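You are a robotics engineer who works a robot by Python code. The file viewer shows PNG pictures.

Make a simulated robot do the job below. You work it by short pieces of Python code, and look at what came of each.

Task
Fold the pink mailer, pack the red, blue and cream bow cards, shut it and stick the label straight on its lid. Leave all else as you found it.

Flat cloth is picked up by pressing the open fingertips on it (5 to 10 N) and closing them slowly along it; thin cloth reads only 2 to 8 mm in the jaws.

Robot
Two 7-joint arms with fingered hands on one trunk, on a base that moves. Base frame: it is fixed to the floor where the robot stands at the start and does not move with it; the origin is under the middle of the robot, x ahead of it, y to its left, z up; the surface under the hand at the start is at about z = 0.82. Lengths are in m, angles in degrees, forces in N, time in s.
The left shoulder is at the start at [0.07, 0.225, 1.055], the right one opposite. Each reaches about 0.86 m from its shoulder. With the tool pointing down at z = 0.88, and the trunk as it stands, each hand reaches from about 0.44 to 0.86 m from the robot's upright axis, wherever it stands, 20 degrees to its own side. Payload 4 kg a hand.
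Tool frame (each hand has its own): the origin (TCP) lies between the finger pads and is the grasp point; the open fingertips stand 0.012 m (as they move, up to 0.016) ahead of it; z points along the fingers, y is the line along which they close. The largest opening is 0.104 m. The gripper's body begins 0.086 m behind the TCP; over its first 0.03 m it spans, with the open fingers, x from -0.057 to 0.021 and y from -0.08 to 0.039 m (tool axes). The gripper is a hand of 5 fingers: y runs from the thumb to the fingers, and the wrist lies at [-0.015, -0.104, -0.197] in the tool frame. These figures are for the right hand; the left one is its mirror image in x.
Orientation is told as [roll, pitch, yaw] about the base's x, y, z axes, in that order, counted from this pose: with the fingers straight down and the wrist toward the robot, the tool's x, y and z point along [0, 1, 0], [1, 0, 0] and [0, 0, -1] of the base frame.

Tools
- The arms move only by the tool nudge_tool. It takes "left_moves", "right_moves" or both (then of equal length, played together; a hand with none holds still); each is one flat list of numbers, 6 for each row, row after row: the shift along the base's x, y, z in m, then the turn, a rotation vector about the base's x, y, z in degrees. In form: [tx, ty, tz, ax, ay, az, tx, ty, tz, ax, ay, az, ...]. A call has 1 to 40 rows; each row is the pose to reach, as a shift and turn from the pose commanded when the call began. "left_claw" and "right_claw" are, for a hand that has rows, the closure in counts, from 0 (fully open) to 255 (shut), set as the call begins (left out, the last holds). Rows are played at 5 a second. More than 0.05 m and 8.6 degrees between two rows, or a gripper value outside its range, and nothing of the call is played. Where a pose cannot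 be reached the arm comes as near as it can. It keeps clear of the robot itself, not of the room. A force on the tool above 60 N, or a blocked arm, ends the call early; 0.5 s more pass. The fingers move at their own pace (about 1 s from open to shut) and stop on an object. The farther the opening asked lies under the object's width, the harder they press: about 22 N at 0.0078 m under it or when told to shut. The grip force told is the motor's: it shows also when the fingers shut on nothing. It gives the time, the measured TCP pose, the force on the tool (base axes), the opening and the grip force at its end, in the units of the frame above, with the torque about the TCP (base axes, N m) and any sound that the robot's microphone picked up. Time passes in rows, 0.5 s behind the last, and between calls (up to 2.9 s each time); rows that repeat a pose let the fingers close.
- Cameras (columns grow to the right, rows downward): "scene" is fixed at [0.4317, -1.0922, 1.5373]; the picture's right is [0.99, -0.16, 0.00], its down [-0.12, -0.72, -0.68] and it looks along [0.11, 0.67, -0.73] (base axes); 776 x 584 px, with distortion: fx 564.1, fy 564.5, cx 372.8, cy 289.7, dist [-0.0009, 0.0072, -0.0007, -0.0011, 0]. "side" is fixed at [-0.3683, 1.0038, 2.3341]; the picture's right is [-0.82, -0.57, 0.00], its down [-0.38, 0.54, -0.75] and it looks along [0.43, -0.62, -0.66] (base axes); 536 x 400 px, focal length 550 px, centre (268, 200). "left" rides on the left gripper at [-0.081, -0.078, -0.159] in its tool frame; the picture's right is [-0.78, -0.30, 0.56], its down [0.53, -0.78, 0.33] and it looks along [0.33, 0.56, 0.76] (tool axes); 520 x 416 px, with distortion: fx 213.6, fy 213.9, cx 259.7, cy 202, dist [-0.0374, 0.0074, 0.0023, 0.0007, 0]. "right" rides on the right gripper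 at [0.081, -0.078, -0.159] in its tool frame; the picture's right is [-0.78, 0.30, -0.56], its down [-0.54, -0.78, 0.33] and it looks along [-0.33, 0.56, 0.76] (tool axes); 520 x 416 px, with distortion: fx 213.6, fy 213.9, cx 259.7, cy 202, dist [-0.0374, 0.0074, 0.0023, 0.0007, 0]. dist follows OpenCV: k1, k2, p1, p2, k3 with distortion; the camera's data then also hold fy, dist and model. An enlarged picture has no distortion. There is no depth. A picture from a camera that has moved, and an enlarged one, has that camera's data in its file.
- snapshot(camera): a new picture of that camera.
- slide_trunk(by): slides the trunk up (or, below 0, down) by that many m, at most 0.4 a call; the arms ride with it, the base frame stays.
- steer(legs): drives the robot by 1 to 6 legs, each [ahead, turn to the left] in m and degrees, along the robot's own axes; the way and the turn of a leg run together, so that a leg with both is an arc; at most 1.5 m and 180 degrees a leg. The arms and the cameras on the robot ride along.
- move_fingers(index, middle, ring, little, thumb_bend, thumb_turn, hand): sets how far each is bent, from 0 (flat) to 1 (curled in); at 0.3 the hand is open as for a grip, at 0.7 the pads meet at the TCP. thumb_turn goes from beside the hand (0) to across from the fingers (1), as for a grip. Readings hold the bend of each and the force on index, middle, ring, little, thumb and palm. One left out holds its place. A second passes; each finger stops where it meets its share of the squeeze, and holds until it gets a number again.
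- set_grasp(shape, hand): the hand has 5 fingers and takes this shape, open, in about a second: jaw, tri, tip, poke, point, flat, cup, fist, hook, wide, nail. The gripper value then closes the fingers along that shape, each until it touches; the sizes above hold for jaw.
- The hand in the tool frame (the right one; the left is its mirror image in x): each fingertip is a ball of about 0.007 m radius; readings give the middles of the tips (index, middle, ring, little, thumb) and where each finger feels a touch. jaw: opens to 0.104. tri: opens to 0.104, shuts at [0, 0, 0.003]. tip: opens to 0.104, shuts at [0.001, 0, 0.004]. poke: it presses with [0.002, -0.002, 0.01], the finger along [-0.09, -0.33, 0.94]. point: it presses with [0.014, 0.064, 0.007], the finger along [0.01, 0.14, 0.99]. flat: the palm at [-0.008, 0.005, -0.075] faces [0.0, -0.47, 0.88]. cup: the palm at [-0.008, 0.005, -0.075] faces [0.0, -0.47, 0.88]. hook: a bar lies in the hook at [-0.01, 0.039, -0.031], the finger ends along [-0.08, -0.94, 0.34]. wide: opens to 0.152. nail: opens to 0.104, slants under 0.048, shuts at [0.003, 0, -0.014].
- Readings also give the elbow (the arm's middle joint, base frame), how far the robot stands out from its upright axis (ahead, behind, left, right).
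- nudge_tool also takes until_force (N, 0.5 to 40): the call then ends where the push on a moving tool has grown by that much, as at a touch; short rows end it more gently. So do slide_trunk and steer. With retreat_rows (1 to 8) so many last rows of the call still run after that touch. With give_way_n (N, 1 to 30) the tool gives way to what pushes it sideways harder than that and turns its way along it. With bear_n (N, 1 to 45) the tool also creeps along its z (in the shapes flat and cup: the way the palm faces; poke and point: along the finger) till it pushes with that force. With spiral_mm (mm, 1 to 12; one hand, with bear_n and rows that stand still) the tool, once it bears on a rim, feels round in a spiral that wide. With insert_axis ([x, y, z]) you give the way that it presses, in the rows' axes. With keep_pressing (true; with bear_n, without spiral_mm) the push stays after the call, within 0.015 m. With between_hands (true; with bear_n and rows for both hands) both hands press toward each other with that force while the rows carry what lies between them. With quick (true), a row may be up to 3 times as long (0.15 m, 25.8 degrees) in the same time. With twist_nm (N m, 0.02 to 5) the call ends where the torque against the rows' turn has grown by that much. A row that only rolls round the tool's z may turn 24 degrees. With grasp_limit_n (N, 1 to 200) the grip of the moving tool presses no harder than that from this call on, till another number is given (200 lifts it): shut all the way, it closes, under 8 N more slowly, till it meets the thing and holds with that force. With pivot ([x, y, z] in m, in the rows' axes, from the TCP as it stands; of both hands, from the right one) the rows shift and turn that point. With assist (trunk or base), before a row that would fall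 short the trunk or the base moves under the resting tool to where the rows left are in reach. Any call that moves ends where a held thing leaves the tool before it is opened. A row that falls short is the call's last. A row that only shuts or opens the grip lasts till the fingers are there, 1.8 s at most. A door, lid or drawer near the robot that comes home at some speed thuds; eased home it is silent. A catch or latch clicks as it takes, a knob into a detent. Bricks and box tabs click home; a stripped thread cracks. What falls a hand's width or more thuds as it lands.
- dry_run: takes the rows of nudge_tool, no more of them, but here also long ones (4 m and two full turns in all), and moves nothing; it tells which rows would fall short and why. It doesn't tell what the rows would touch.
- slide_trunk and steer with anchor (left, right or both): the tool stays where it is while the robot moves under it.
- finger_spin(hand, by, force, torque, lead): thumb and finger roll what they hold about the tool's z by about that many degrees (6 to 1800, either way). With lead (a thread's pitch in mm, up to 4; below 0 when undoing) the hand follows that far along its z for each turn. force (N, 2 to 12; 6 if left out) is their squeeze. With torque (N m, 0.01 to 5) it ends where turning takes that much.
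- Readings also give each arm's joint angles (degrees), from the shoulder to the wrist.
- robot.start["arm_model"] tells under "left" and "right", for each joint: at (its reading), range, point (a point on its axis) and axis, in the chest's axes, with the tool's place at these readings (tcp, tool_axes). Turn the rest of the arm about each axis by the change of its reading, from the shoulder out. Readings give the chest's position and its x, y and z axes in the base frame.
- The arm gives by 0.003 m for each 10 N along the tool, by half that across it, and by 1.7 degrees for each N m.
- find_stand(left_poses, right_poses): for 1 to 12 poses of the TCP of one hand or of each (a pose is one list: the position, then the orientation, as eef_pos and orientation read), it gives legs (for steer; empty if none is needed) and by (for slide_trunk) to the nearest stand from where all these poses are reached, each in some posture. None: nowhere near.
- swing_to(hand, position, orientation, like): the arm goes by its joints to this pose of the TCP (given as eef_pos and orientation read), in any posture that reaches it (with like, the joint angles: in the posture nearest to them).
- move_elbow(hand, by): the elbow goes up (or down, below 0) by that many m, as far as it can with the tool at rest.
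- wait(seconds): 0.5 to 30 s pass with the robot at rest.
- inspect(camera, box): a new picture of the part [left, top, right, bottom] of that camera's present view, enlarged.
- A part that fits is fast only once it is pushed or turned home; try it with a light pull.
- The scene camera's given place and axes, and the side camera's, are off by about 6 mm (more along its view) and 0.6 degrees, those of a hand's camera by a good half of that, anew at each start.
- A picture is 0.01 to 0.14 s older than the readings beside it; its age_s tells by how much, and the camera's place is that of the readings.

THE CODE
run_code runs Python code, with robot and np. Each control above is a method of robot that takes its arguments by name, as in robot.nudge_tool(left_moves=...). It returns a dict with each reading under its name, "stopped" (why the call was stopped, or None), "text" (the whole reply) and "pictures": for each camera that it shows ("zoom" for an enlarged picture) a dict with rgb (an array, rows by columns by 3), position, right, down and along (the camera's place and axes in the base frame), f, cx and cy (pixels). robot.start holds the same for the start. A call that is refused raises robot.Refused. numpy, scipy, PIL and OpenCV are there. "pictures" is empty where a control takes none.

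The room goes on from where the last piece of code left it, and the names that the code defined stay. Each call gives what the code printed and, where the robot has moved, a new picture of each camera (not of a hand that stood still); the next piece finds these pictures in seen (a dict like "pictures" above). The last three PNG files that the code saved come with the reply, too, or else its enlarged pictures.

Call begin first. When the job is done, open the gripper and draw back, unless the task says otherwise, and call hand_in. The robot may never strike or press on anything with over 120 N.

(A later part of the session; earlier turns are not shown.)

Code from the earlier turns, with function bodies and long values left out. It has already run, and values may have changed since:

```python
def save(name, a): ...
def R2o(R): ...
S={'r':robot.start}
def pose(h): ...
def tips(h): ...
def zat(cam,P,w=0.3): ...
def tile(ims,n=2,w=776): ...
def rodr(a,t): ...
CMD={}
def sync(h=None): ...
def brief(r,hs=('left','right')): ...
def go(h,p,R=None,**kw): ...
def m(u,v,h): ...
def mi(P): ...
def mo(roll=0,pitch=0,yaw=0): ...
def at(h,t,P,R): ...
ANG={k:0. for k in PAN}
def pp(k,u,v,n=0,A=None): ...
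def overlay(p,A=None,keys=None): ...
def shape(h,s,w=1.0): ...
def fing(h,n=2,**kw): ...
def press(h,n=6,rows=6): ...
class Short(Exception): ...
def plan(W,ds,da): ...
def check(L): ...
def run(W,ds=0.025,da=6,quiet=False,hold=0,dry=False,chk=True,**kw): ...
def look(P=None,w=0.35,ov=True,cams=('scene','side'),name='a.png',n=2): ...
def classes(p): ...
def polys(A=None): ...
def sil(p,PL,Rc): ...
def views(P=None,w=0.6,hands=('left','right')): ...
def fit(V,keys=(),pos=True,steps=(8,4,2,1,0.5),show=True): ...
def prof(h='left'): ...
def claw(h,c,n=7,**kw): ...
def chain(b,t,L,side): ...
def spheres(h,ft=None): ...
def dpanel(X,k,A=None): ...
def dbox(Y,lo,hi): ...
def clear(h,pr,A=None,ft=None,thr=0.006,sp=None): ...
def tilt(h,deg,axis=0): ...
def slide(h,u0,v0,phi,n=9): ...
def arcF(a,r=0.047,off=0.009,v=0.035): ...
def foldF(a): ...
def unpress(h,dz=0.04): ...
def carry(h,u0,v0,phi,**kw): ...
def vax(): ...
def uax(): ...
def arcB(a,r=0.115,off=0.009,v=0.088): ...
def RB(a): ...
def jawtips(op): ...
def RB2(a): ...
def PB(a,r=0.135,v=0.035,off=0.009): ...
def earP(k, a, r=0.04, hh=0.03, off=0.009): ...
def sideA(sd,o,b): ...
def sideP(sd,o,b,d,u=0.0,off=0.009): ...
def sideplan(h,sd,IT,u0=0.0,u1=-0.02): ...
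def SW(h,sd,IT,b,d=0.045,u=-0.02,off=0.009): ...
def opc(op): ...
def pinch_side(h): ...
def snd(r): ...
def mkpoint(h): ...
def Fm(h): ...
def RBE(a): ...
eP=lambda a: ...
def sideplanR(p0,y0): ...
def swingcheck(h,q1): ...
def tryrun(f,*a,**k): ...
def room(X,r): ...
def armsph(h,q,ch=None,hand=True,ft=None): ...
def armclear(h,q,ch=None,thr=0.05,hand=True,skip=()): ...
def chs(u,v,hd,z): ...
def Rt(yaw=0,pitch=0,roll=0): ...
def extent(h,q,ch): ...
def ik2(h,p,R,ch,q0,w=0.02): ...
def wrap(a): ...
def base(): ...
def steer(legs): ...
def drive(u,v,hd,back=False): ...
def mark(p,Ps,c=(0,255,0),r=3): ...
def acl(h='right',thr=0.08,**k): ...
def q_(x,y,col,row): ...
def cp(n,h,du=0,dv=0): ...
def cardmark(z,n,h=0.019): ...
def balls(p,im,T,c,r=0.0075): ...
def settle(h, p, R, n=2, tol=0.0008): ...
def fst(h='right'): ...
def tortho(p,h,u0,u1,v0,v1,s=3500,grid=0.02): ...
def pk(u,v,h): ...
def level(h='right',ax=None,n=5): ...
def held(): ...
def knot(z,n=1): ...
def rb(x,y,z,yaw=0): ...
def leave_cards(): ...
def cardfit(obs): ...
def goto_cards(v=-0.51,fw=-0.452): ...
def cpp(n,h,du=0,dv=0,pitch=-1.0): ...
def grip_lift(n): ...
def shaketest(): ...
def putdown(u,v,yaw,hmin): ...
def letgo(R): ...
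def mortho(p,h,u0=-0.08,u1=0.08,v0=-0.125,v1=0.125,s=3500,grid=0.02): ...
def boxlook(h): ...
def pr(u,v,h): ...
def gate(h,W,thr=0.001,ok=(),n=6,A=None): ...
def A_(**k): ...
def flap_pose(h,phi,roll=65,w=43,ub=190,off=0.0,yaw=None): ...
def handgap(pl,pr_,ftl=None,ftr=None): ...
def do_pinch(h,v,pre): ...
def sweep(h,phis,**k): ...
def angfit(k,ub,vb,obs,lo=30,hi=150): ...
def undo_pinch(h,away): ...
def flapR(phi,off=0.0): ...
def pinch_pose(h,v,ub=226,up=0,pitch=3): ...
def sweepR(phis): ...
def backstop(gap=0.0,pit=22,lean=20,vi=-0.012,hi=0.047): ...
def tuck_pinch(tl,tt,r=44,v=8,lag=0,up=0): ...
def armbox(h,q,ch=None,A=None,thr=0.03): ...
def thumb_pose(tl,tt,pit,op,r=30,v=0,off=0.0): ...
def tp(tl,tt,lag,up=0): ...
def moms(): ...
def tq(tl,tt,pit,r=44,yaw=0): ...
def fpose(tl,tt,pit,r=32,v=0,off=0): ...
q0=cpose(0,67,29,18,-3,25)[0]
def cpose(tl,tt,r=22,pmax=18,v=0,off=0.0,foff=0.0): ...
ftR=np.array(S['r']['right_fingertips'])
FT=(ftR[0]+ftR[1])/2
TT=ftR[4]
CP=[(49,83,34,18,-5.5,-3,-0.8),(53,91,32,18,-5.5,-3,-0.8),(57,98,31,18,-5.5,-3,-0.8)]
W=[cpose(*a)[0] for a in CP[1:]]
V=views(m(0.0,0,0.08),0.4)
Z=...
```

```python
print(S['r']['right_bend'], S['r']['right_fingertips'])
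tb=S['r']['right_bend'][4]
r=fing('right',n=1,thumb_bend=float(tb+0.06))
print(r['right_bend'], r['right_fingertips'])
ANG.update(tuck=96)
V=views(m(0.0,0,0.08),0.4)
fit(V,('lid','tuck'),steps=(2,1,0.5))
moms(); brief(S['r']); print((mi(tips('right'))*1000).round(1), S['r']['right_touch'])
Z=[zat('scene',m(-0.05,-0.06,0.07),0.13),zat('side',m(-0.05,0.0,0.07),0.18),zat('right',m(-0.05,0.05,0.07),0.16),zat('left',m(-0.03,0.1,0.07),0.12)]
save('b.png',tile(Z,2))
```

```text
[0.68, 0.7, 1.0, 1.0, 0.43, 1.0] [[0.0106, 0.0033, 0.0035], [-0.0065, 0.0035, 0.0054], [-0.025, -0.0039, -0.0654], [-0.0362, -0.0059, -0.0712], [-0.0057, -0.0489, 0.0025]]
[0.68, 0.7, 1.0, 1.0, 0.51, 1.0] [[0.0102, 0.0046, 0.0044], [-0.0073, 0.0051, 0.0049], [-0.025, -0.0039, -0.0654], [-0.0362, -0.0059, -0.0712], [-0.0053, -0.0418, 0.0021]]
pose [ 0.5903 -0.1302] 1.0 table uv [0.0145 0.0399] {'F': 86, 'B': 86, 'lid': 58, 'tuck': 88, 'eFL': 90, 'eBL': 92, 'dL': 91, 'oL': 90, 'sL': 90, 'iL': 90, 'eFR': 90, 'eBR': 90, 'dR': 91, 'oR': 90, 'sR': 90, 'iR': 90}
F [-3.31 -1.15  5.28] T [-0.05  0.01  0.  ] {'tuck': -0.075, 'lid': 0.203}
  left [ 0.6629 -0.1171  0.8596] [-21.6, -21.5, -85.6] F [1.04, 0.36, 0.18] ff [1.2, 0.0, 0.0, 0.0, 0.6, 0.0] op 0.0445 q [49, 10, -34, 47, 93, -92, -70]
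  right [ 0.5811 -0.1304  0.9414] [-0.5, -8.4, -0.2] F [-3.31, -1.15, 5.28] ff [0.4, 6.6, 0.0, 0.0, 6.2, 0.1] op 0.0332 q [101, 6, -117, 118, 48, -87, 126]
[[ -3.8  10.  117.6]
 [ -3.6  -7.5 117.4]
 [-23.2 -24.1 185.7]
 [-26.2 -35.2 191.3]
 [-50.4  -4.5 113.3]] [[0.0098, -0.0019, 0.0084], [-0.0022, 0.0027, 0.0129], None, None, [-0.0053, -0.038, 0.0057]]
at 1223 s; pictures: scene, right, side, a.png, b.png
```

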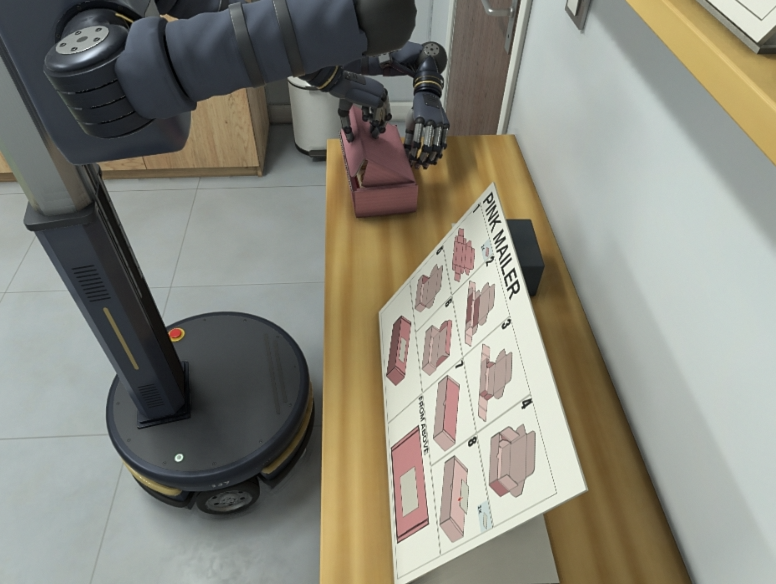

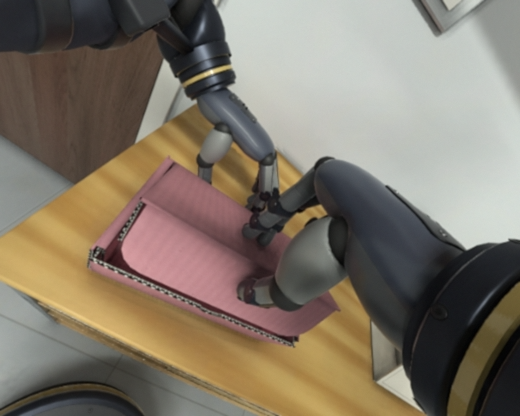

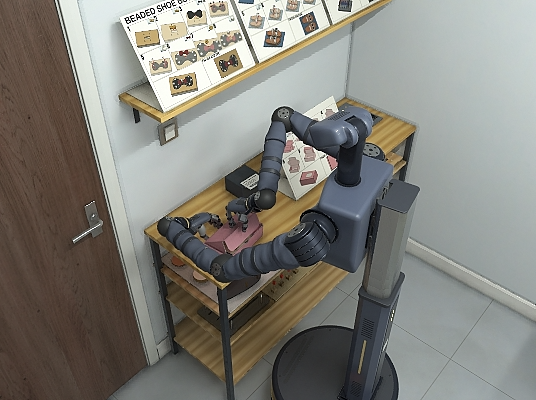

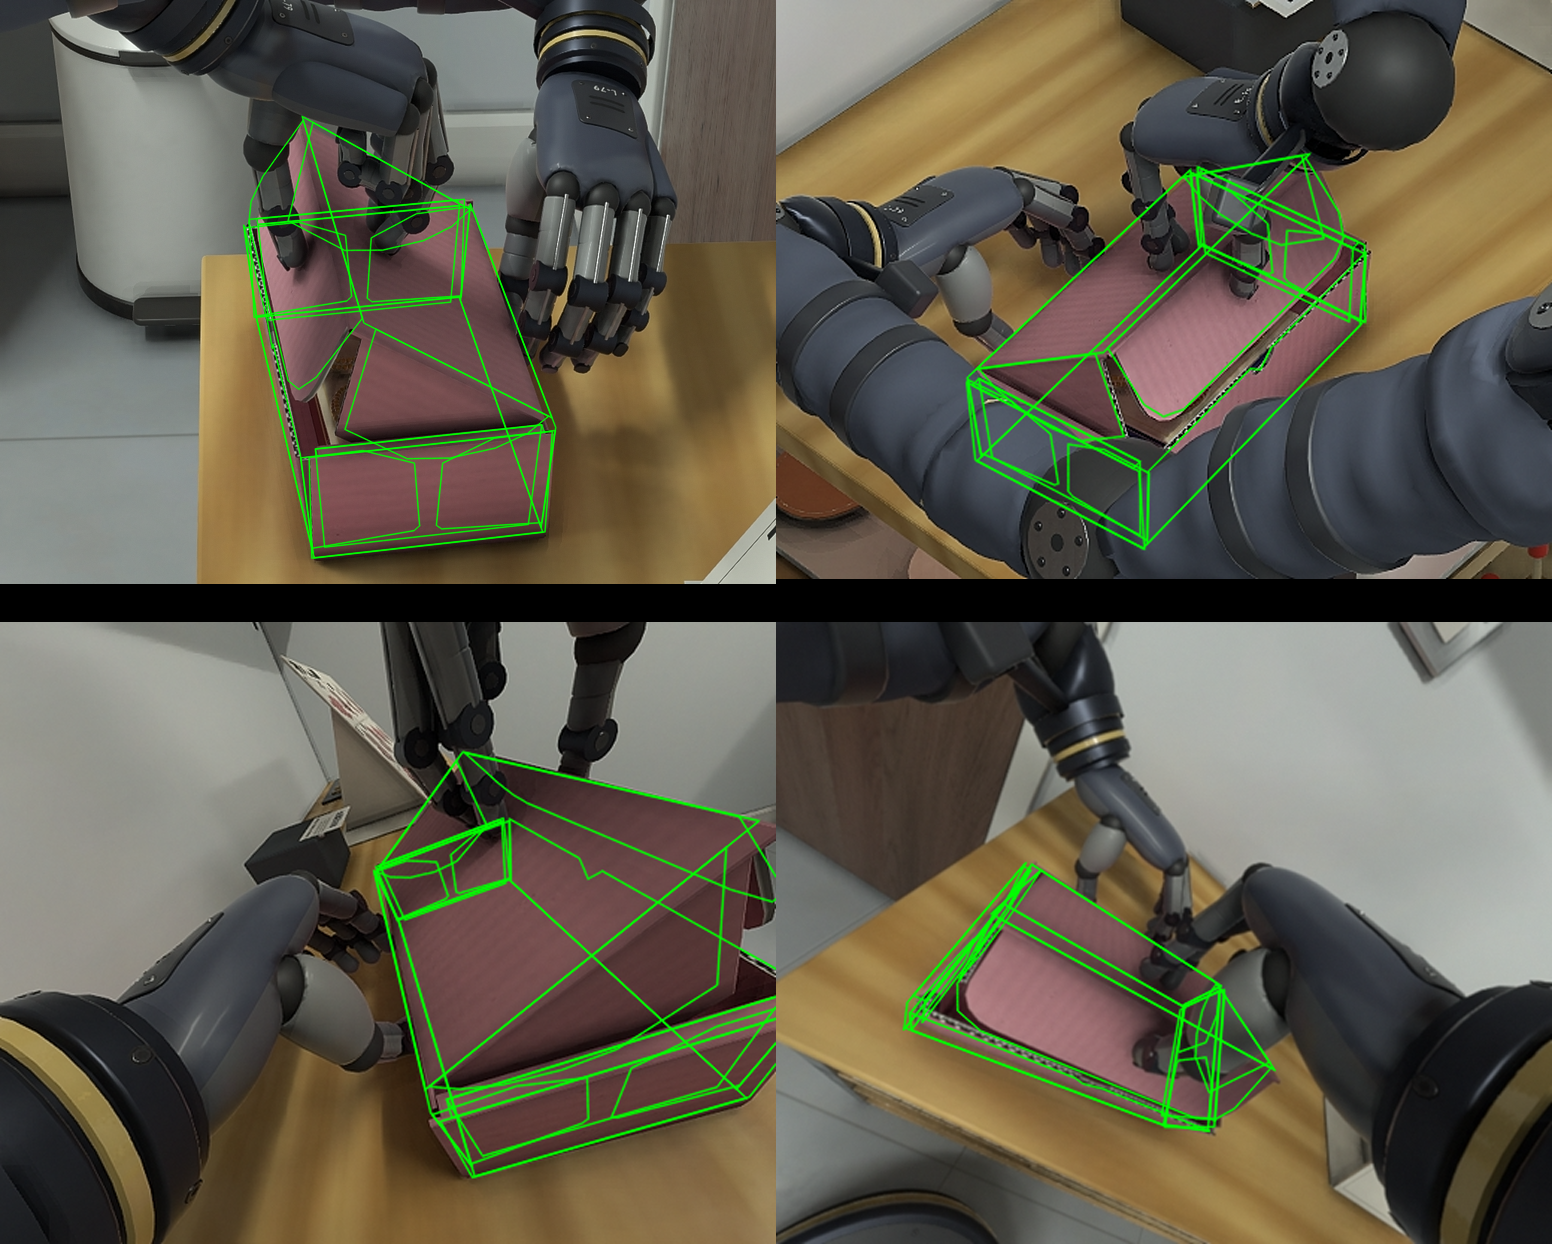

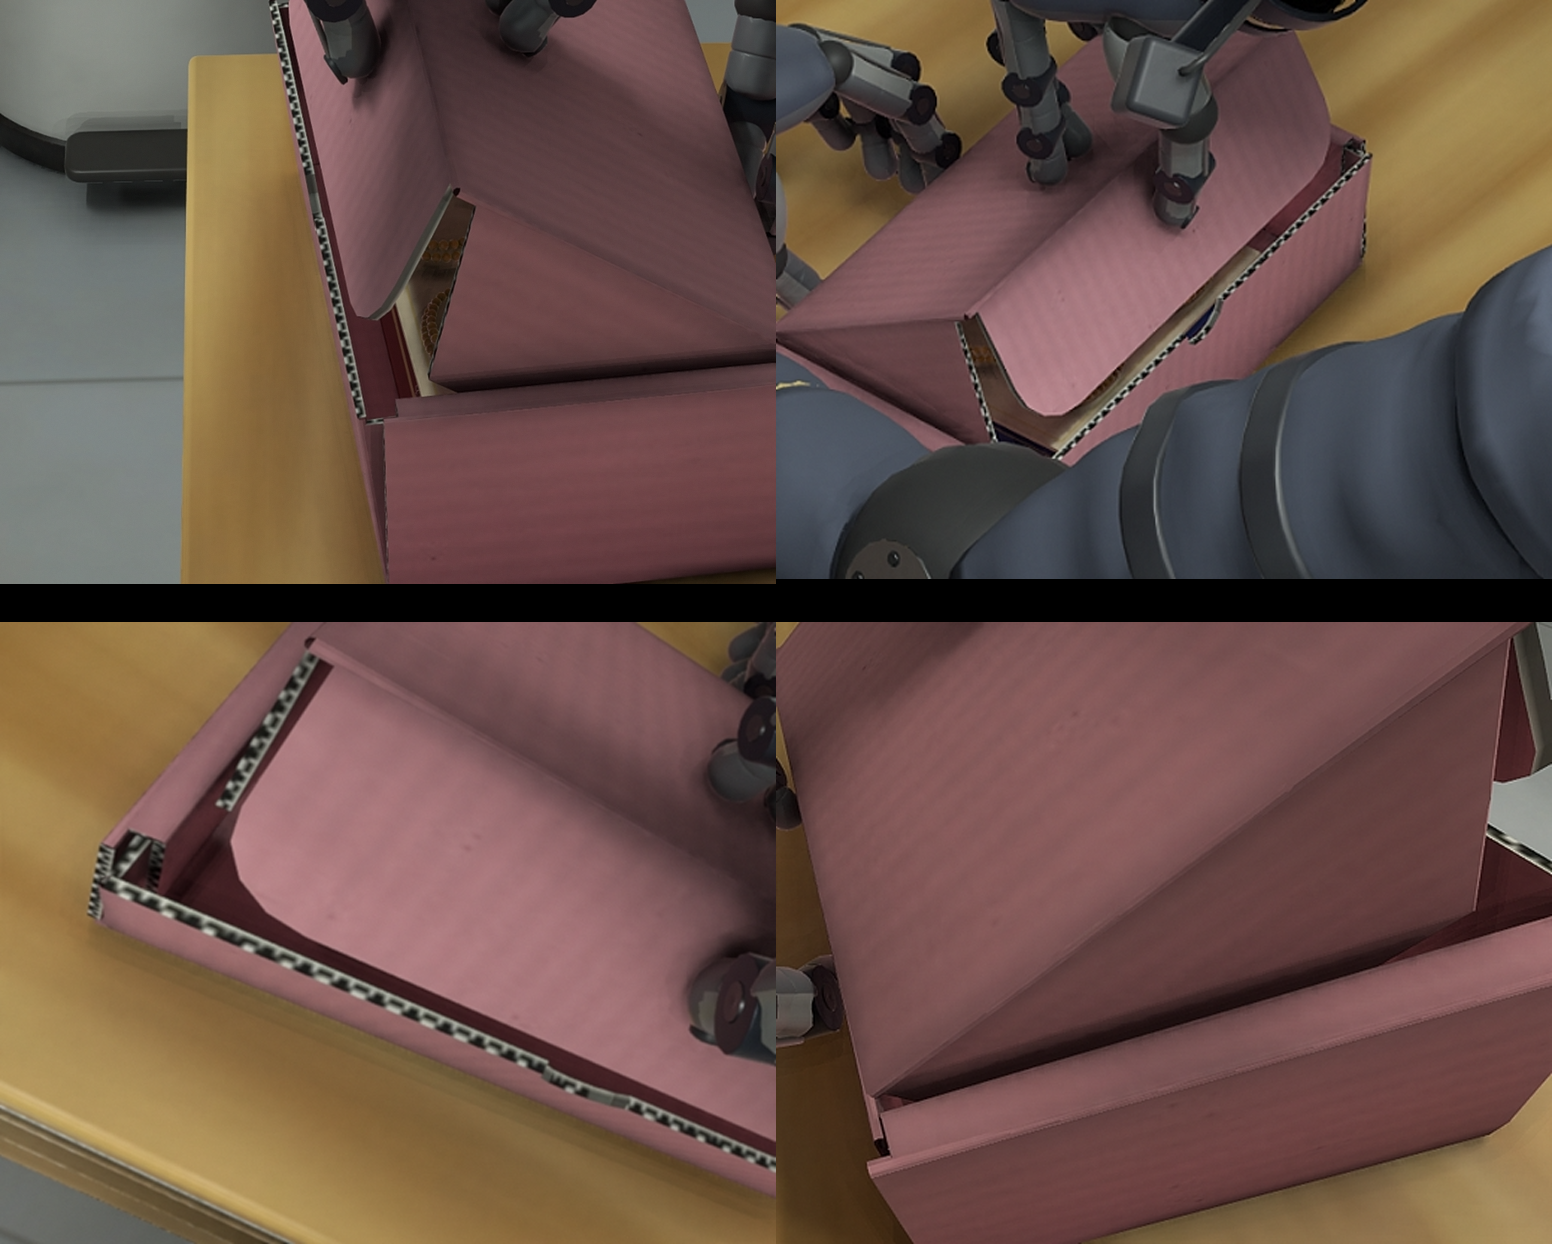

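```python
def about(pr,deg,c=None):
    c=pp('lid',121.8,0,0) if c is None else c
    Q=rodr(vax(),np.radians(-deg)); return (c+Q@(pr[0]-c),Q@pr[1])
cur=CMD['right']; print((mi(cur[0])*1000).round(1),(mi(pose('right')[0])*1000).round(1))
W=[about(cur,d) for d in (3.5,7)]
print([((mi(w[0])*1000).round(1),np.round(R2o(w[1]),1)) for w in W])
assert mi(W[-1][0])[2]<mi(cur[0])[2]
r=run({'right':W},ds=0.002,da=1.2,until_force=4)
moms(); brief(S['r']); print((mi(tips('right'))*1000).round(1), S['r']['right_touch'])
Z=[zat('scene',m(-0.05,-0.06,0.07),0.13),zat('side',m(-0.05,0.0,0.07),0.18),zat('right',m(-0.05,0.05,0.07),0.16),zat('left',m(-0.03,0.1,0.07),0.12)]
save('b.png',tile(Z,2))
```

```text
[ -5.    1.4 118.8] [ -9.2  -0.  121.4]
[(array([ -8.2,   1.4, 114.5]), array([  0.1, -12. ,  -0.4])), (array([-11.1,   1.4, 110.1]), array([  0.2, -15.5,  -0.4]))]
  off right 0.0031 0.4
  right [ 0.5768 -0.1306  0.9313] [-0.1, -15.2, -0.2] F [-4.6, -0.5, 5.4] ff [0.2, 5.6, 0.1, 0.0, 6.2, 0.0] op 0.0324 q [98, 4, -118, 120, 40, -95, 131]
F [-4.6 -0.5  5.4] T [-0.02  0.   -0.04] {'tuck': -0.007, 'lid': 0.198}
  left [ 0.6641 -0.1179  0.8613] [-21.7, -21.6, -85.4] F [4.5, 0.8, 1.1] ff [3.6, 0.0, 0.0, 0.0, 0.5, 0.0] op 0.0449 q [49, 10, -34, 48, 93, -92, -69]
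  right [ 0.5768 -0.1306  0.9313] [-0.1, -15.2, -0.2] F [-4.6, -0.5, 5.4] ff [0.2, 5.6, 0.1, 0.0, 6.2, 0.0] op 0.0324 q [98, 4, -118, 120, 40, -95, 131]
[[ -9.2  10.  108.5]
 [ -7.5  -7.6 107.9]
 [-35.  -24.6 173.4]
 [-38.6 -35.7 178.5]
 [-53.3  -3.7  98.3]] [None, [-0.0023, 0.0028, 0.0128], None, None, [-0.0045, -0.0371, 0.0062]]
at 1224 s; pictures: scene, right, side, b.png
```

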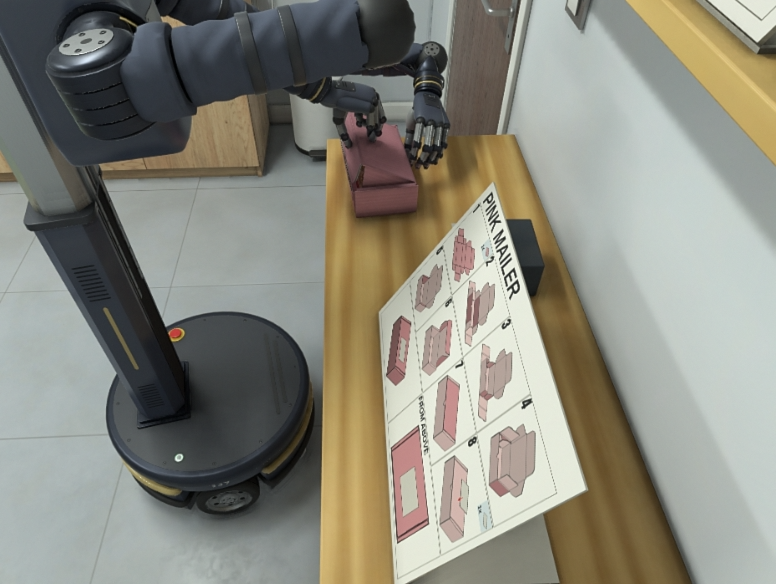

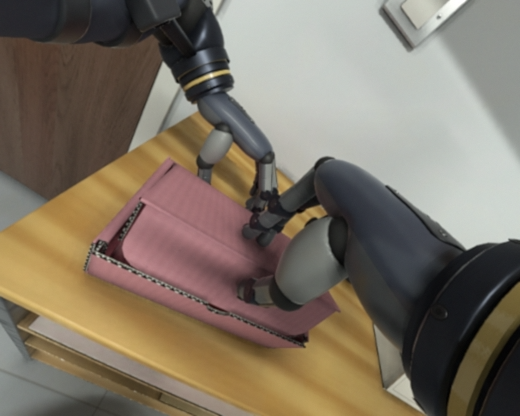

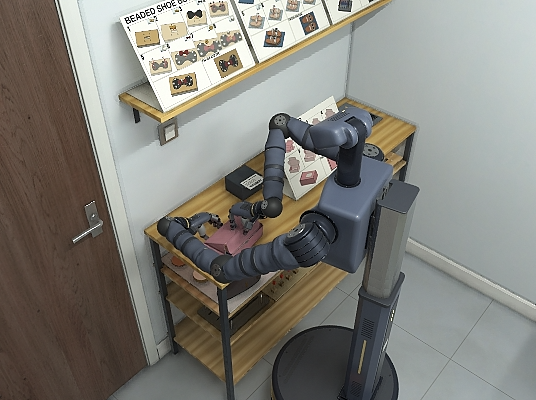

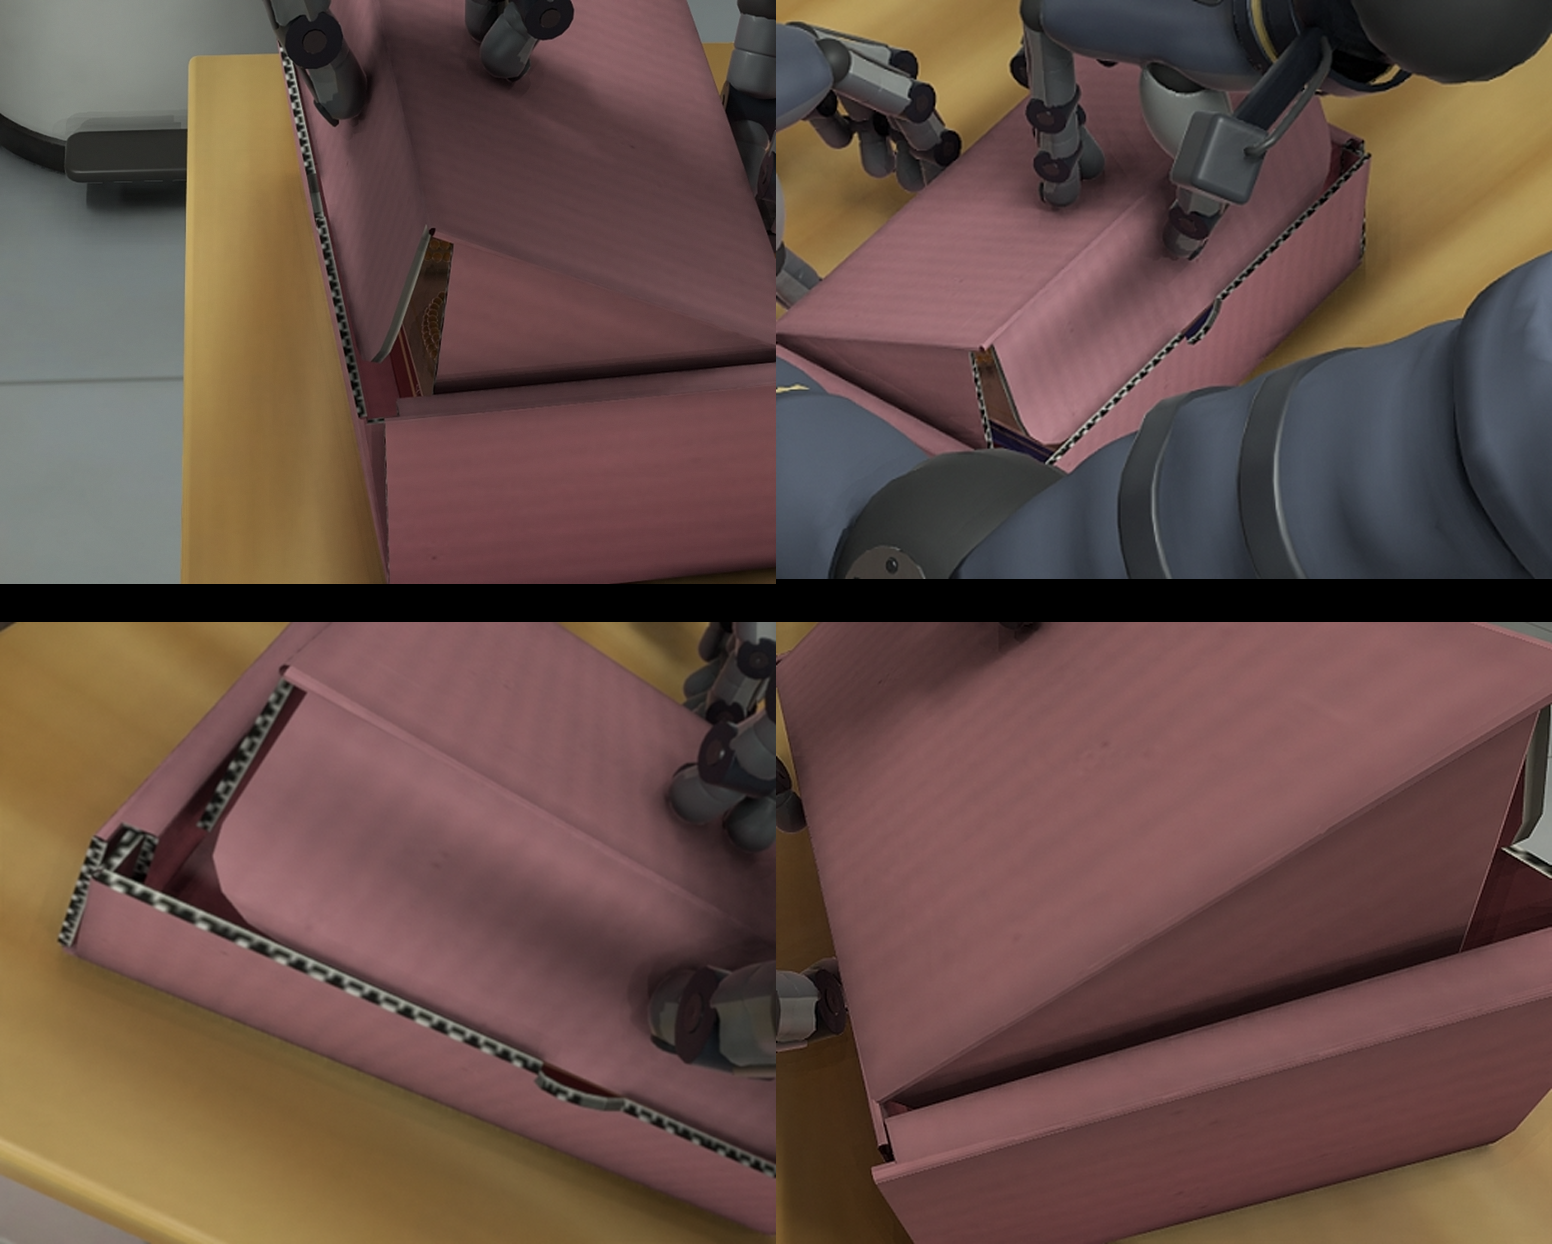

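```python
cur=CMD['right']
W=[about(cur,d) for d in (3.5,7)]
W[-1]=(W[-1][0]-uax()*0.001,W[-1][1])
r=run({'right':W},ds=0.002,da=1.2,until_force=4)
moms(); brief(S['r']); print((mi(tips('right'))*1000).round(1), S['r']['right_touch'])
Z=[zat('scene',m(-0.05,-0.06,0.07),0.13),zat('side',m(-0.05,0.0,0.07),0.18),zat('right',m(-0.05,0.05,0.07),0.16),zat('left',m(-0.03,0.1,0.07),0.12)]
save('b.png',tile(Z,2))
```

```text
off right 0.0031 0.2
  right [ 0.5704 -0.1302  0.9217] [0.3, -22.5, -0.3] F [-3.6, -0.3, 3.8] ff [0.3, 4.4, 0.0, 0.1, 5.7, 0.0] op 0.0319 q [95, 0, -123, 121, 33, -102, 137]
F [-3.6 -0.3  3.8] T [0.01 0.01 0.04] {'tuck': 0.07, 'lid': 0.191}
  left [ 0.6639 -0.1177  0.8612] [-21.5, -21.6, -85.6] F [4.1, 0.6, -0.3] ff [2.2, 0.1, 0.0, 0.1, 1.3, 0.1] op 0.0436 q [49, 10, -34, 48, 93, -92, -69]
  right [ 0.5704 -0.1302  0.9217] [0.3, -22.5, -0.3] F [-3.6, -0.3, 3.8] ff [0.3, 4.4, 0.0, 0.1, 5.7, 0.0] op 0.0319 q [95, 0, -123, 121, 33, -102, 137]
[[-15.3  10.5  99.5]
 [-13.5  -7.   99.1]
 [-49.1 -24.3 160.5]
 [-53.4 -35.4 165. ]
 [-57.3  -2.5  83.4]] [None, [-0.0021, 0.0032, 0.0129], None, None, [-0.0039, -0.0366, 0.0052]]
at 1226 s; pictures: scene, right, side, b.png
```

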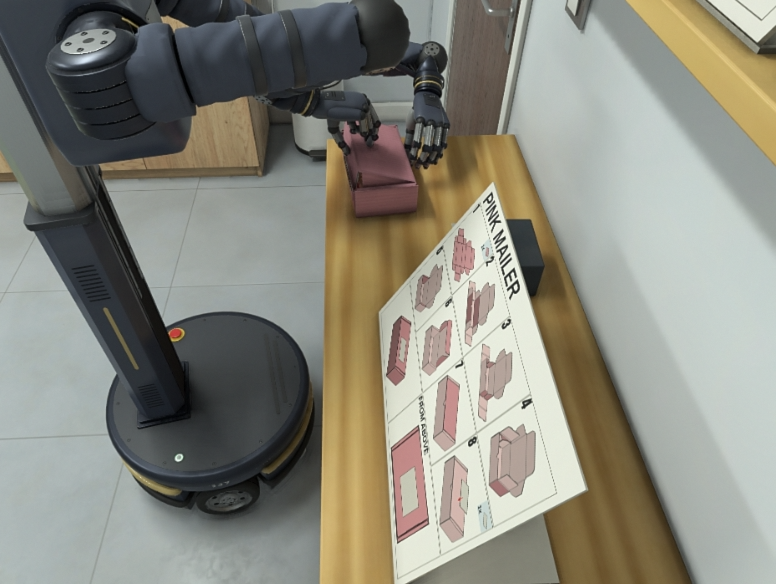

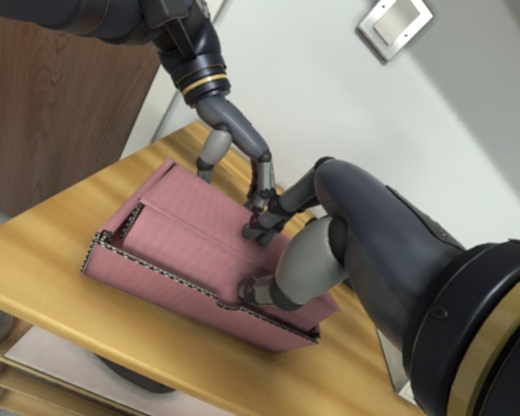

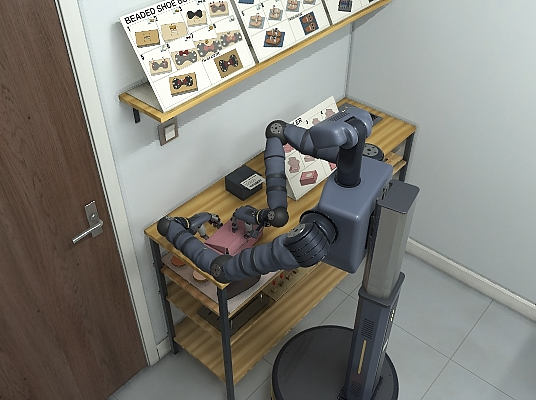

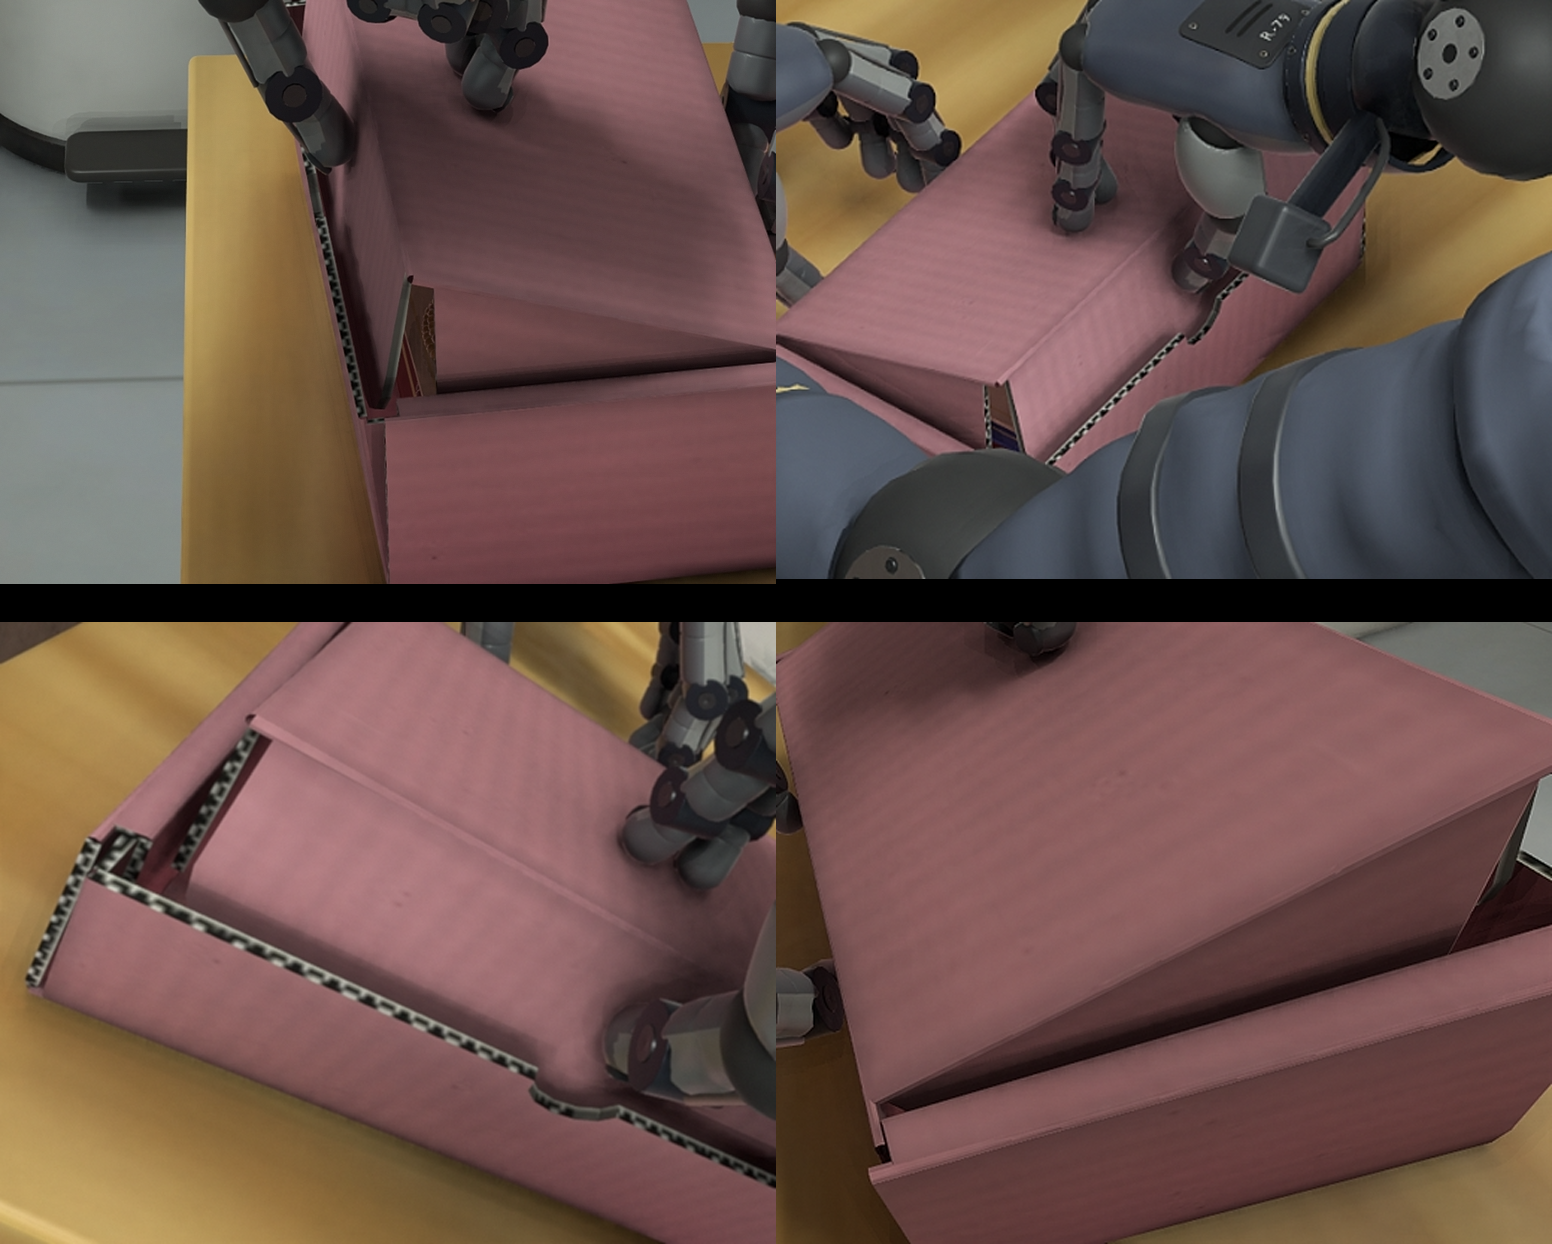

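```python
r=fing('right',n=1,thumb_bend=0.24); brief(r,['right']); print((mi(tips('right'))*1000).round(1), r['right_bend'])
ftR=np.array(S['r']['right_fingertips']); FT=(ftR[0]+ftR[1])/2
sync('right')
def lp(u,h,pit,v=1.5): return at('right',FT,m(u/1e3,v/1e3,h/1e3),mo(0,pit,0))
W=[lp(-18,90,-19),lp(-20,81,-15)]
for w in W: print(clear('right',w,A=A_(lid=88,tuck=88,F=84),thr=0.015))
assert 'F' not in clear('right',W[-1],A=A_(lid=88,tuck=88,F=84),thr=0.004)
r=run({'right':W},ds=0.002,da=1.2,until_force=7)
moms(); brief(S['r']); print((mi(tips('right'))*1000).round(1), S['r']['right_touch'])
Z=[zat('scene',m(0,-0.03,0.06),0.22),zat('side',m(0,0.0,0.07),0.28),zat('right',m(-0.03,0.03,0.06),0.24),zat('left',m(-0.01,0.1,0.06),0.14)]
save('b.png',tile(Z,2))
```

```text
right [ 0.5719 -0.1315  0.9223] [0.3, -22.8, -0.4] F [-0.91, 0.01, 1.46] ff [0.2, 0.0, 0.0, 0.1, 0.0, 0.1] op 0.0553 q [95, 0, -123, 121, 32, -102, 137]
[[-13.8   9.2 100.1]
 [-12.   -8.4  99.7]
 [-47.9 -25.6 161. ]
 [-52.3 -36.7 165.5]
 [-77.8  -8.2  77.6]] [0.68, 0.7, 1.0, 1.0, 0.34, 1.0]
{'F': ('thumb2', 10.4), 'lid': ('mid2', 8.6)}
{'F': ('thumb2', 12.1), 'lid': ('mid2', -0.6)}
  right [ 0.5653 -0.1313  0.9045] [-0.3, -14.8, 1.1] F [1.7, 1.2, 2.2] ff [0.0, 2.3, 0.0, 0.0, 0.1, 0.0] op 0.0622 q [94, 2, -122, 120, 36, -94, 133]
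F [1.7 1.2 2.2] T [-0.02 -0.01  0.05] {'tuck': -0.102, 'lid': 0.219}
  left [ 0.6633 -0.1166  0.8595] [-21.6, -21.6, -85.7] F [0.0, -0.4, 0.0] ff [0.0, 0.1, 0.0, 0.0, 0.0, 0.1] op 0.044 q [49, 10, -34, 48, 93, -92, -69]
  right [ 0.5653 -0.1313  0.9045] [-0.3, -14.8, 1.1] F [1.7, 1.2, 2.2] ff [0.0, 2.3, 0.0, 0.0, 0.1, 0.0] op 0.0622 q [94, 2, -122, 120, 36, -94, 133]
[[-21.    9.6  81.6]
 [-16.4  -6.6  80.6]
 [-45.5 -25.3 146.9]
 [-48.9 -36.5 152. ]
 [-94.4  -9.3  70.4]] [None, [-0.0103, 0.0059, 0.0139], None, None, None]
at 1230 s; pictures: scene, right, side, b.png
```

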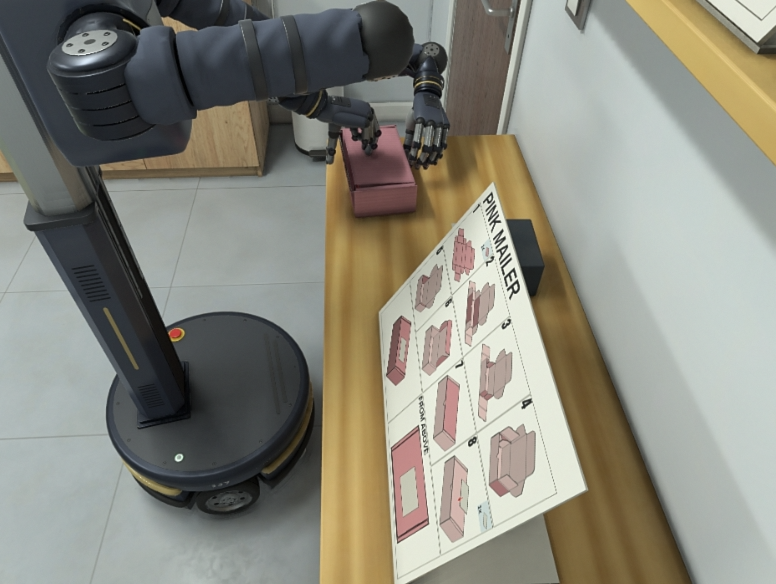

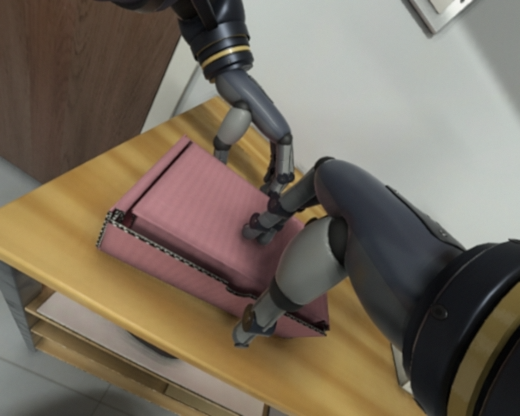

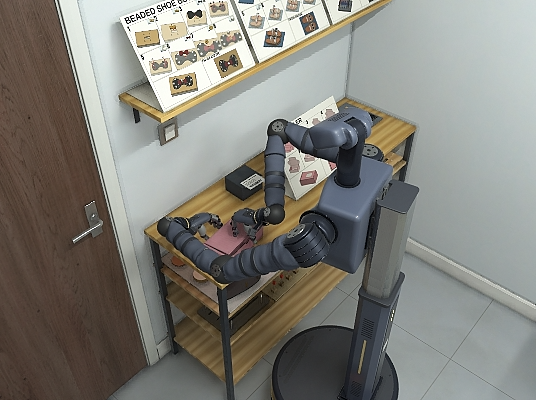

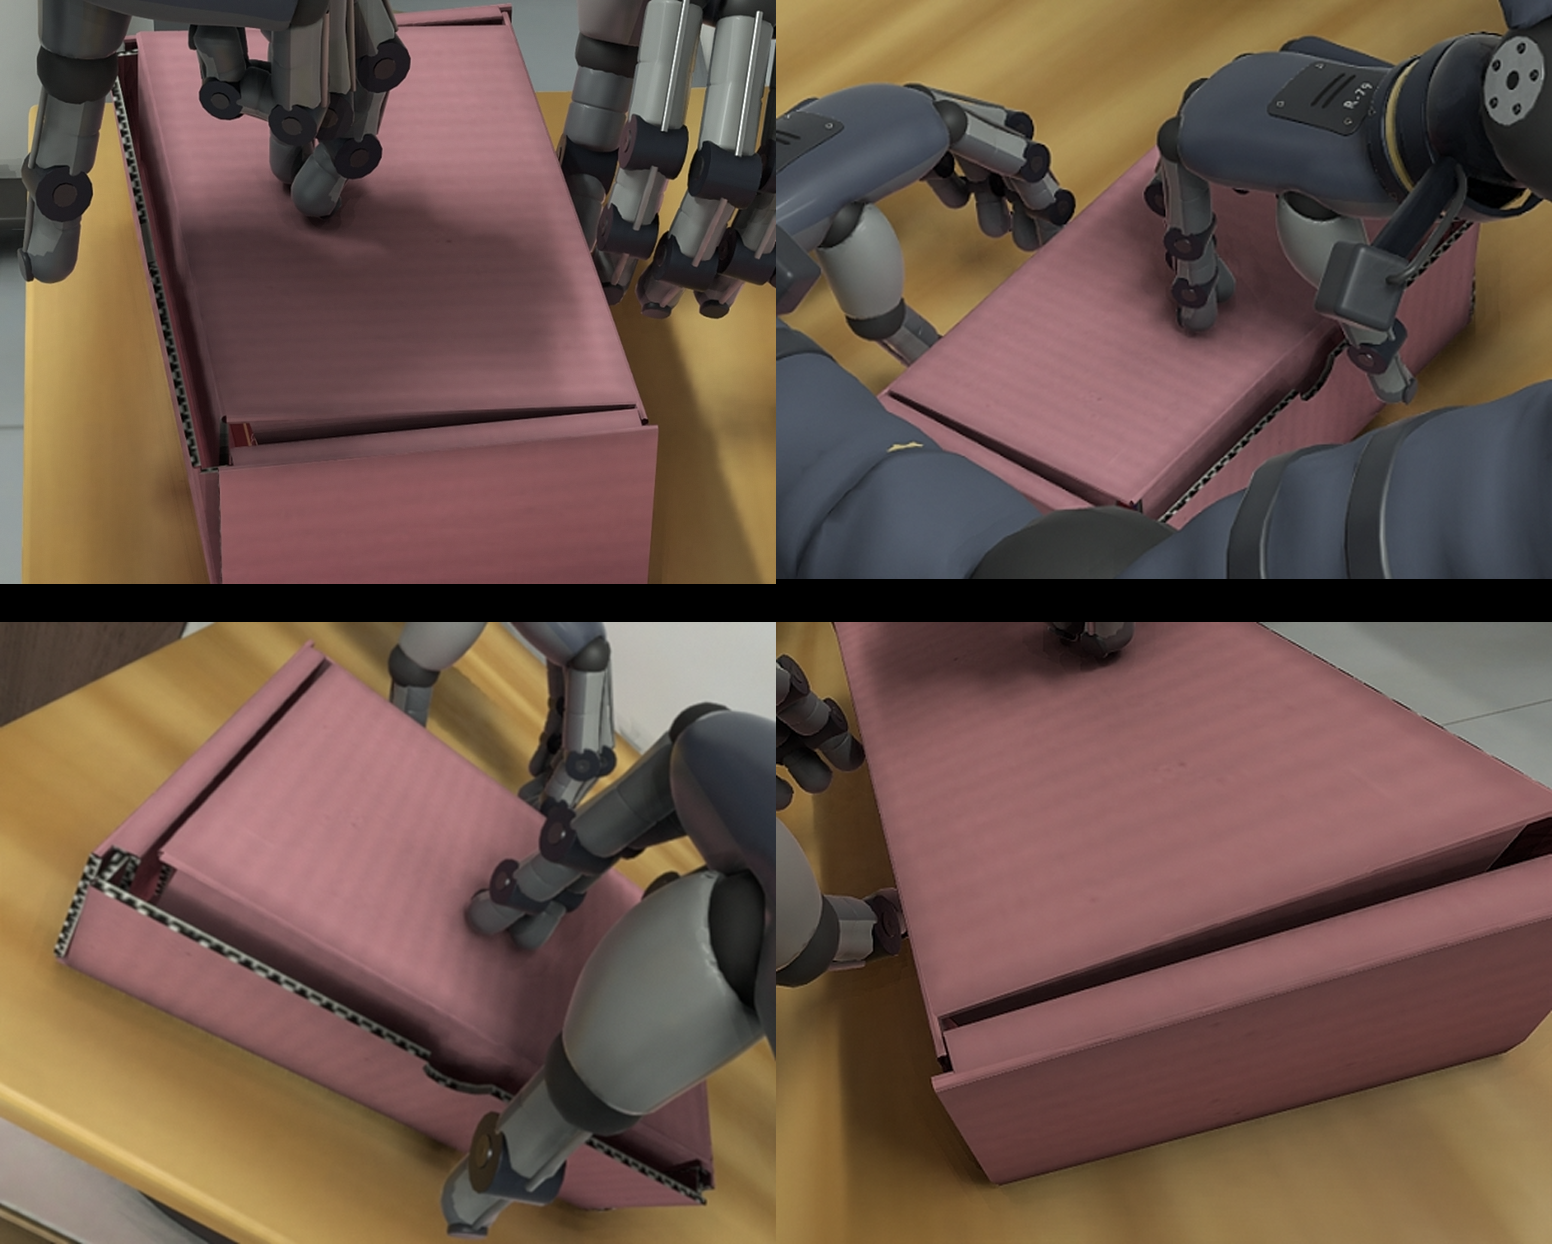

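```python
r=run({'right':[lp(-19.5,72.5,-14)]},ds=0.0015,da=1.2,until_force=8)
moms(); brief(S['r']); print((mi(tips('right'))*1000).round(1), S['r']['right_touch'])
Z=[zat('scene',m(0,-0.03,0.06),0.22),zat('side',m(0,0.0,0.07),0.28),zat('right',m(-0.03,0.03,0.06),0.24),zat('left',m(-0.01,0.1,0.06),0.14)]
save('b.png',tile(Z,2))
```

```text
right [ 0.5669 -0.1291  0.8952] [-0.2, -14.0, 1.0] F [-0.8, 0.0, 1.8] ff [0.0, 2.2, 0.1, 0.0, 0.0, 0.0] op 0.0586 q [91, 4, -120, 119, 34, -95, 130]
F [-0.8  0.   1.8] T [-0.01  0.   -0.03] {'tuck': 0.03, 'lid': 0.147}
  left [ 0.6631 -0.1168  0.8595] [-21.6, -21.6, -85.7] F [0.2, 0.0, 0.1] ff [0.0, 0.0, 0.0, 0.0, 0.1, 0.0] op 0.044 q [49, 10, -34, 48, 94, -92, -69]
  right [ 0.5669 -0.1291  0.8952] [-0.2, -14.0, 1.0] F [-0.8, 0.0, 1.8] ff [0.0, 2.2, 0.1, 0.0, 0.0, 0.0] op 0.0586 q [91, 4, -120, 119, 34, -95, 130]
[[-19.4  11.7  72.3]
 [-17.2  -5.4  71.5]
 [-43.  -23.2 137.8]
 [-46.4 -34.4 143. ]
 [-89.8  -6.2  61.6]] [None, [-0.0116, 0.004, 0.013], None, None, None]
at 1231 s; pictures: scene, right, side, b.png
```

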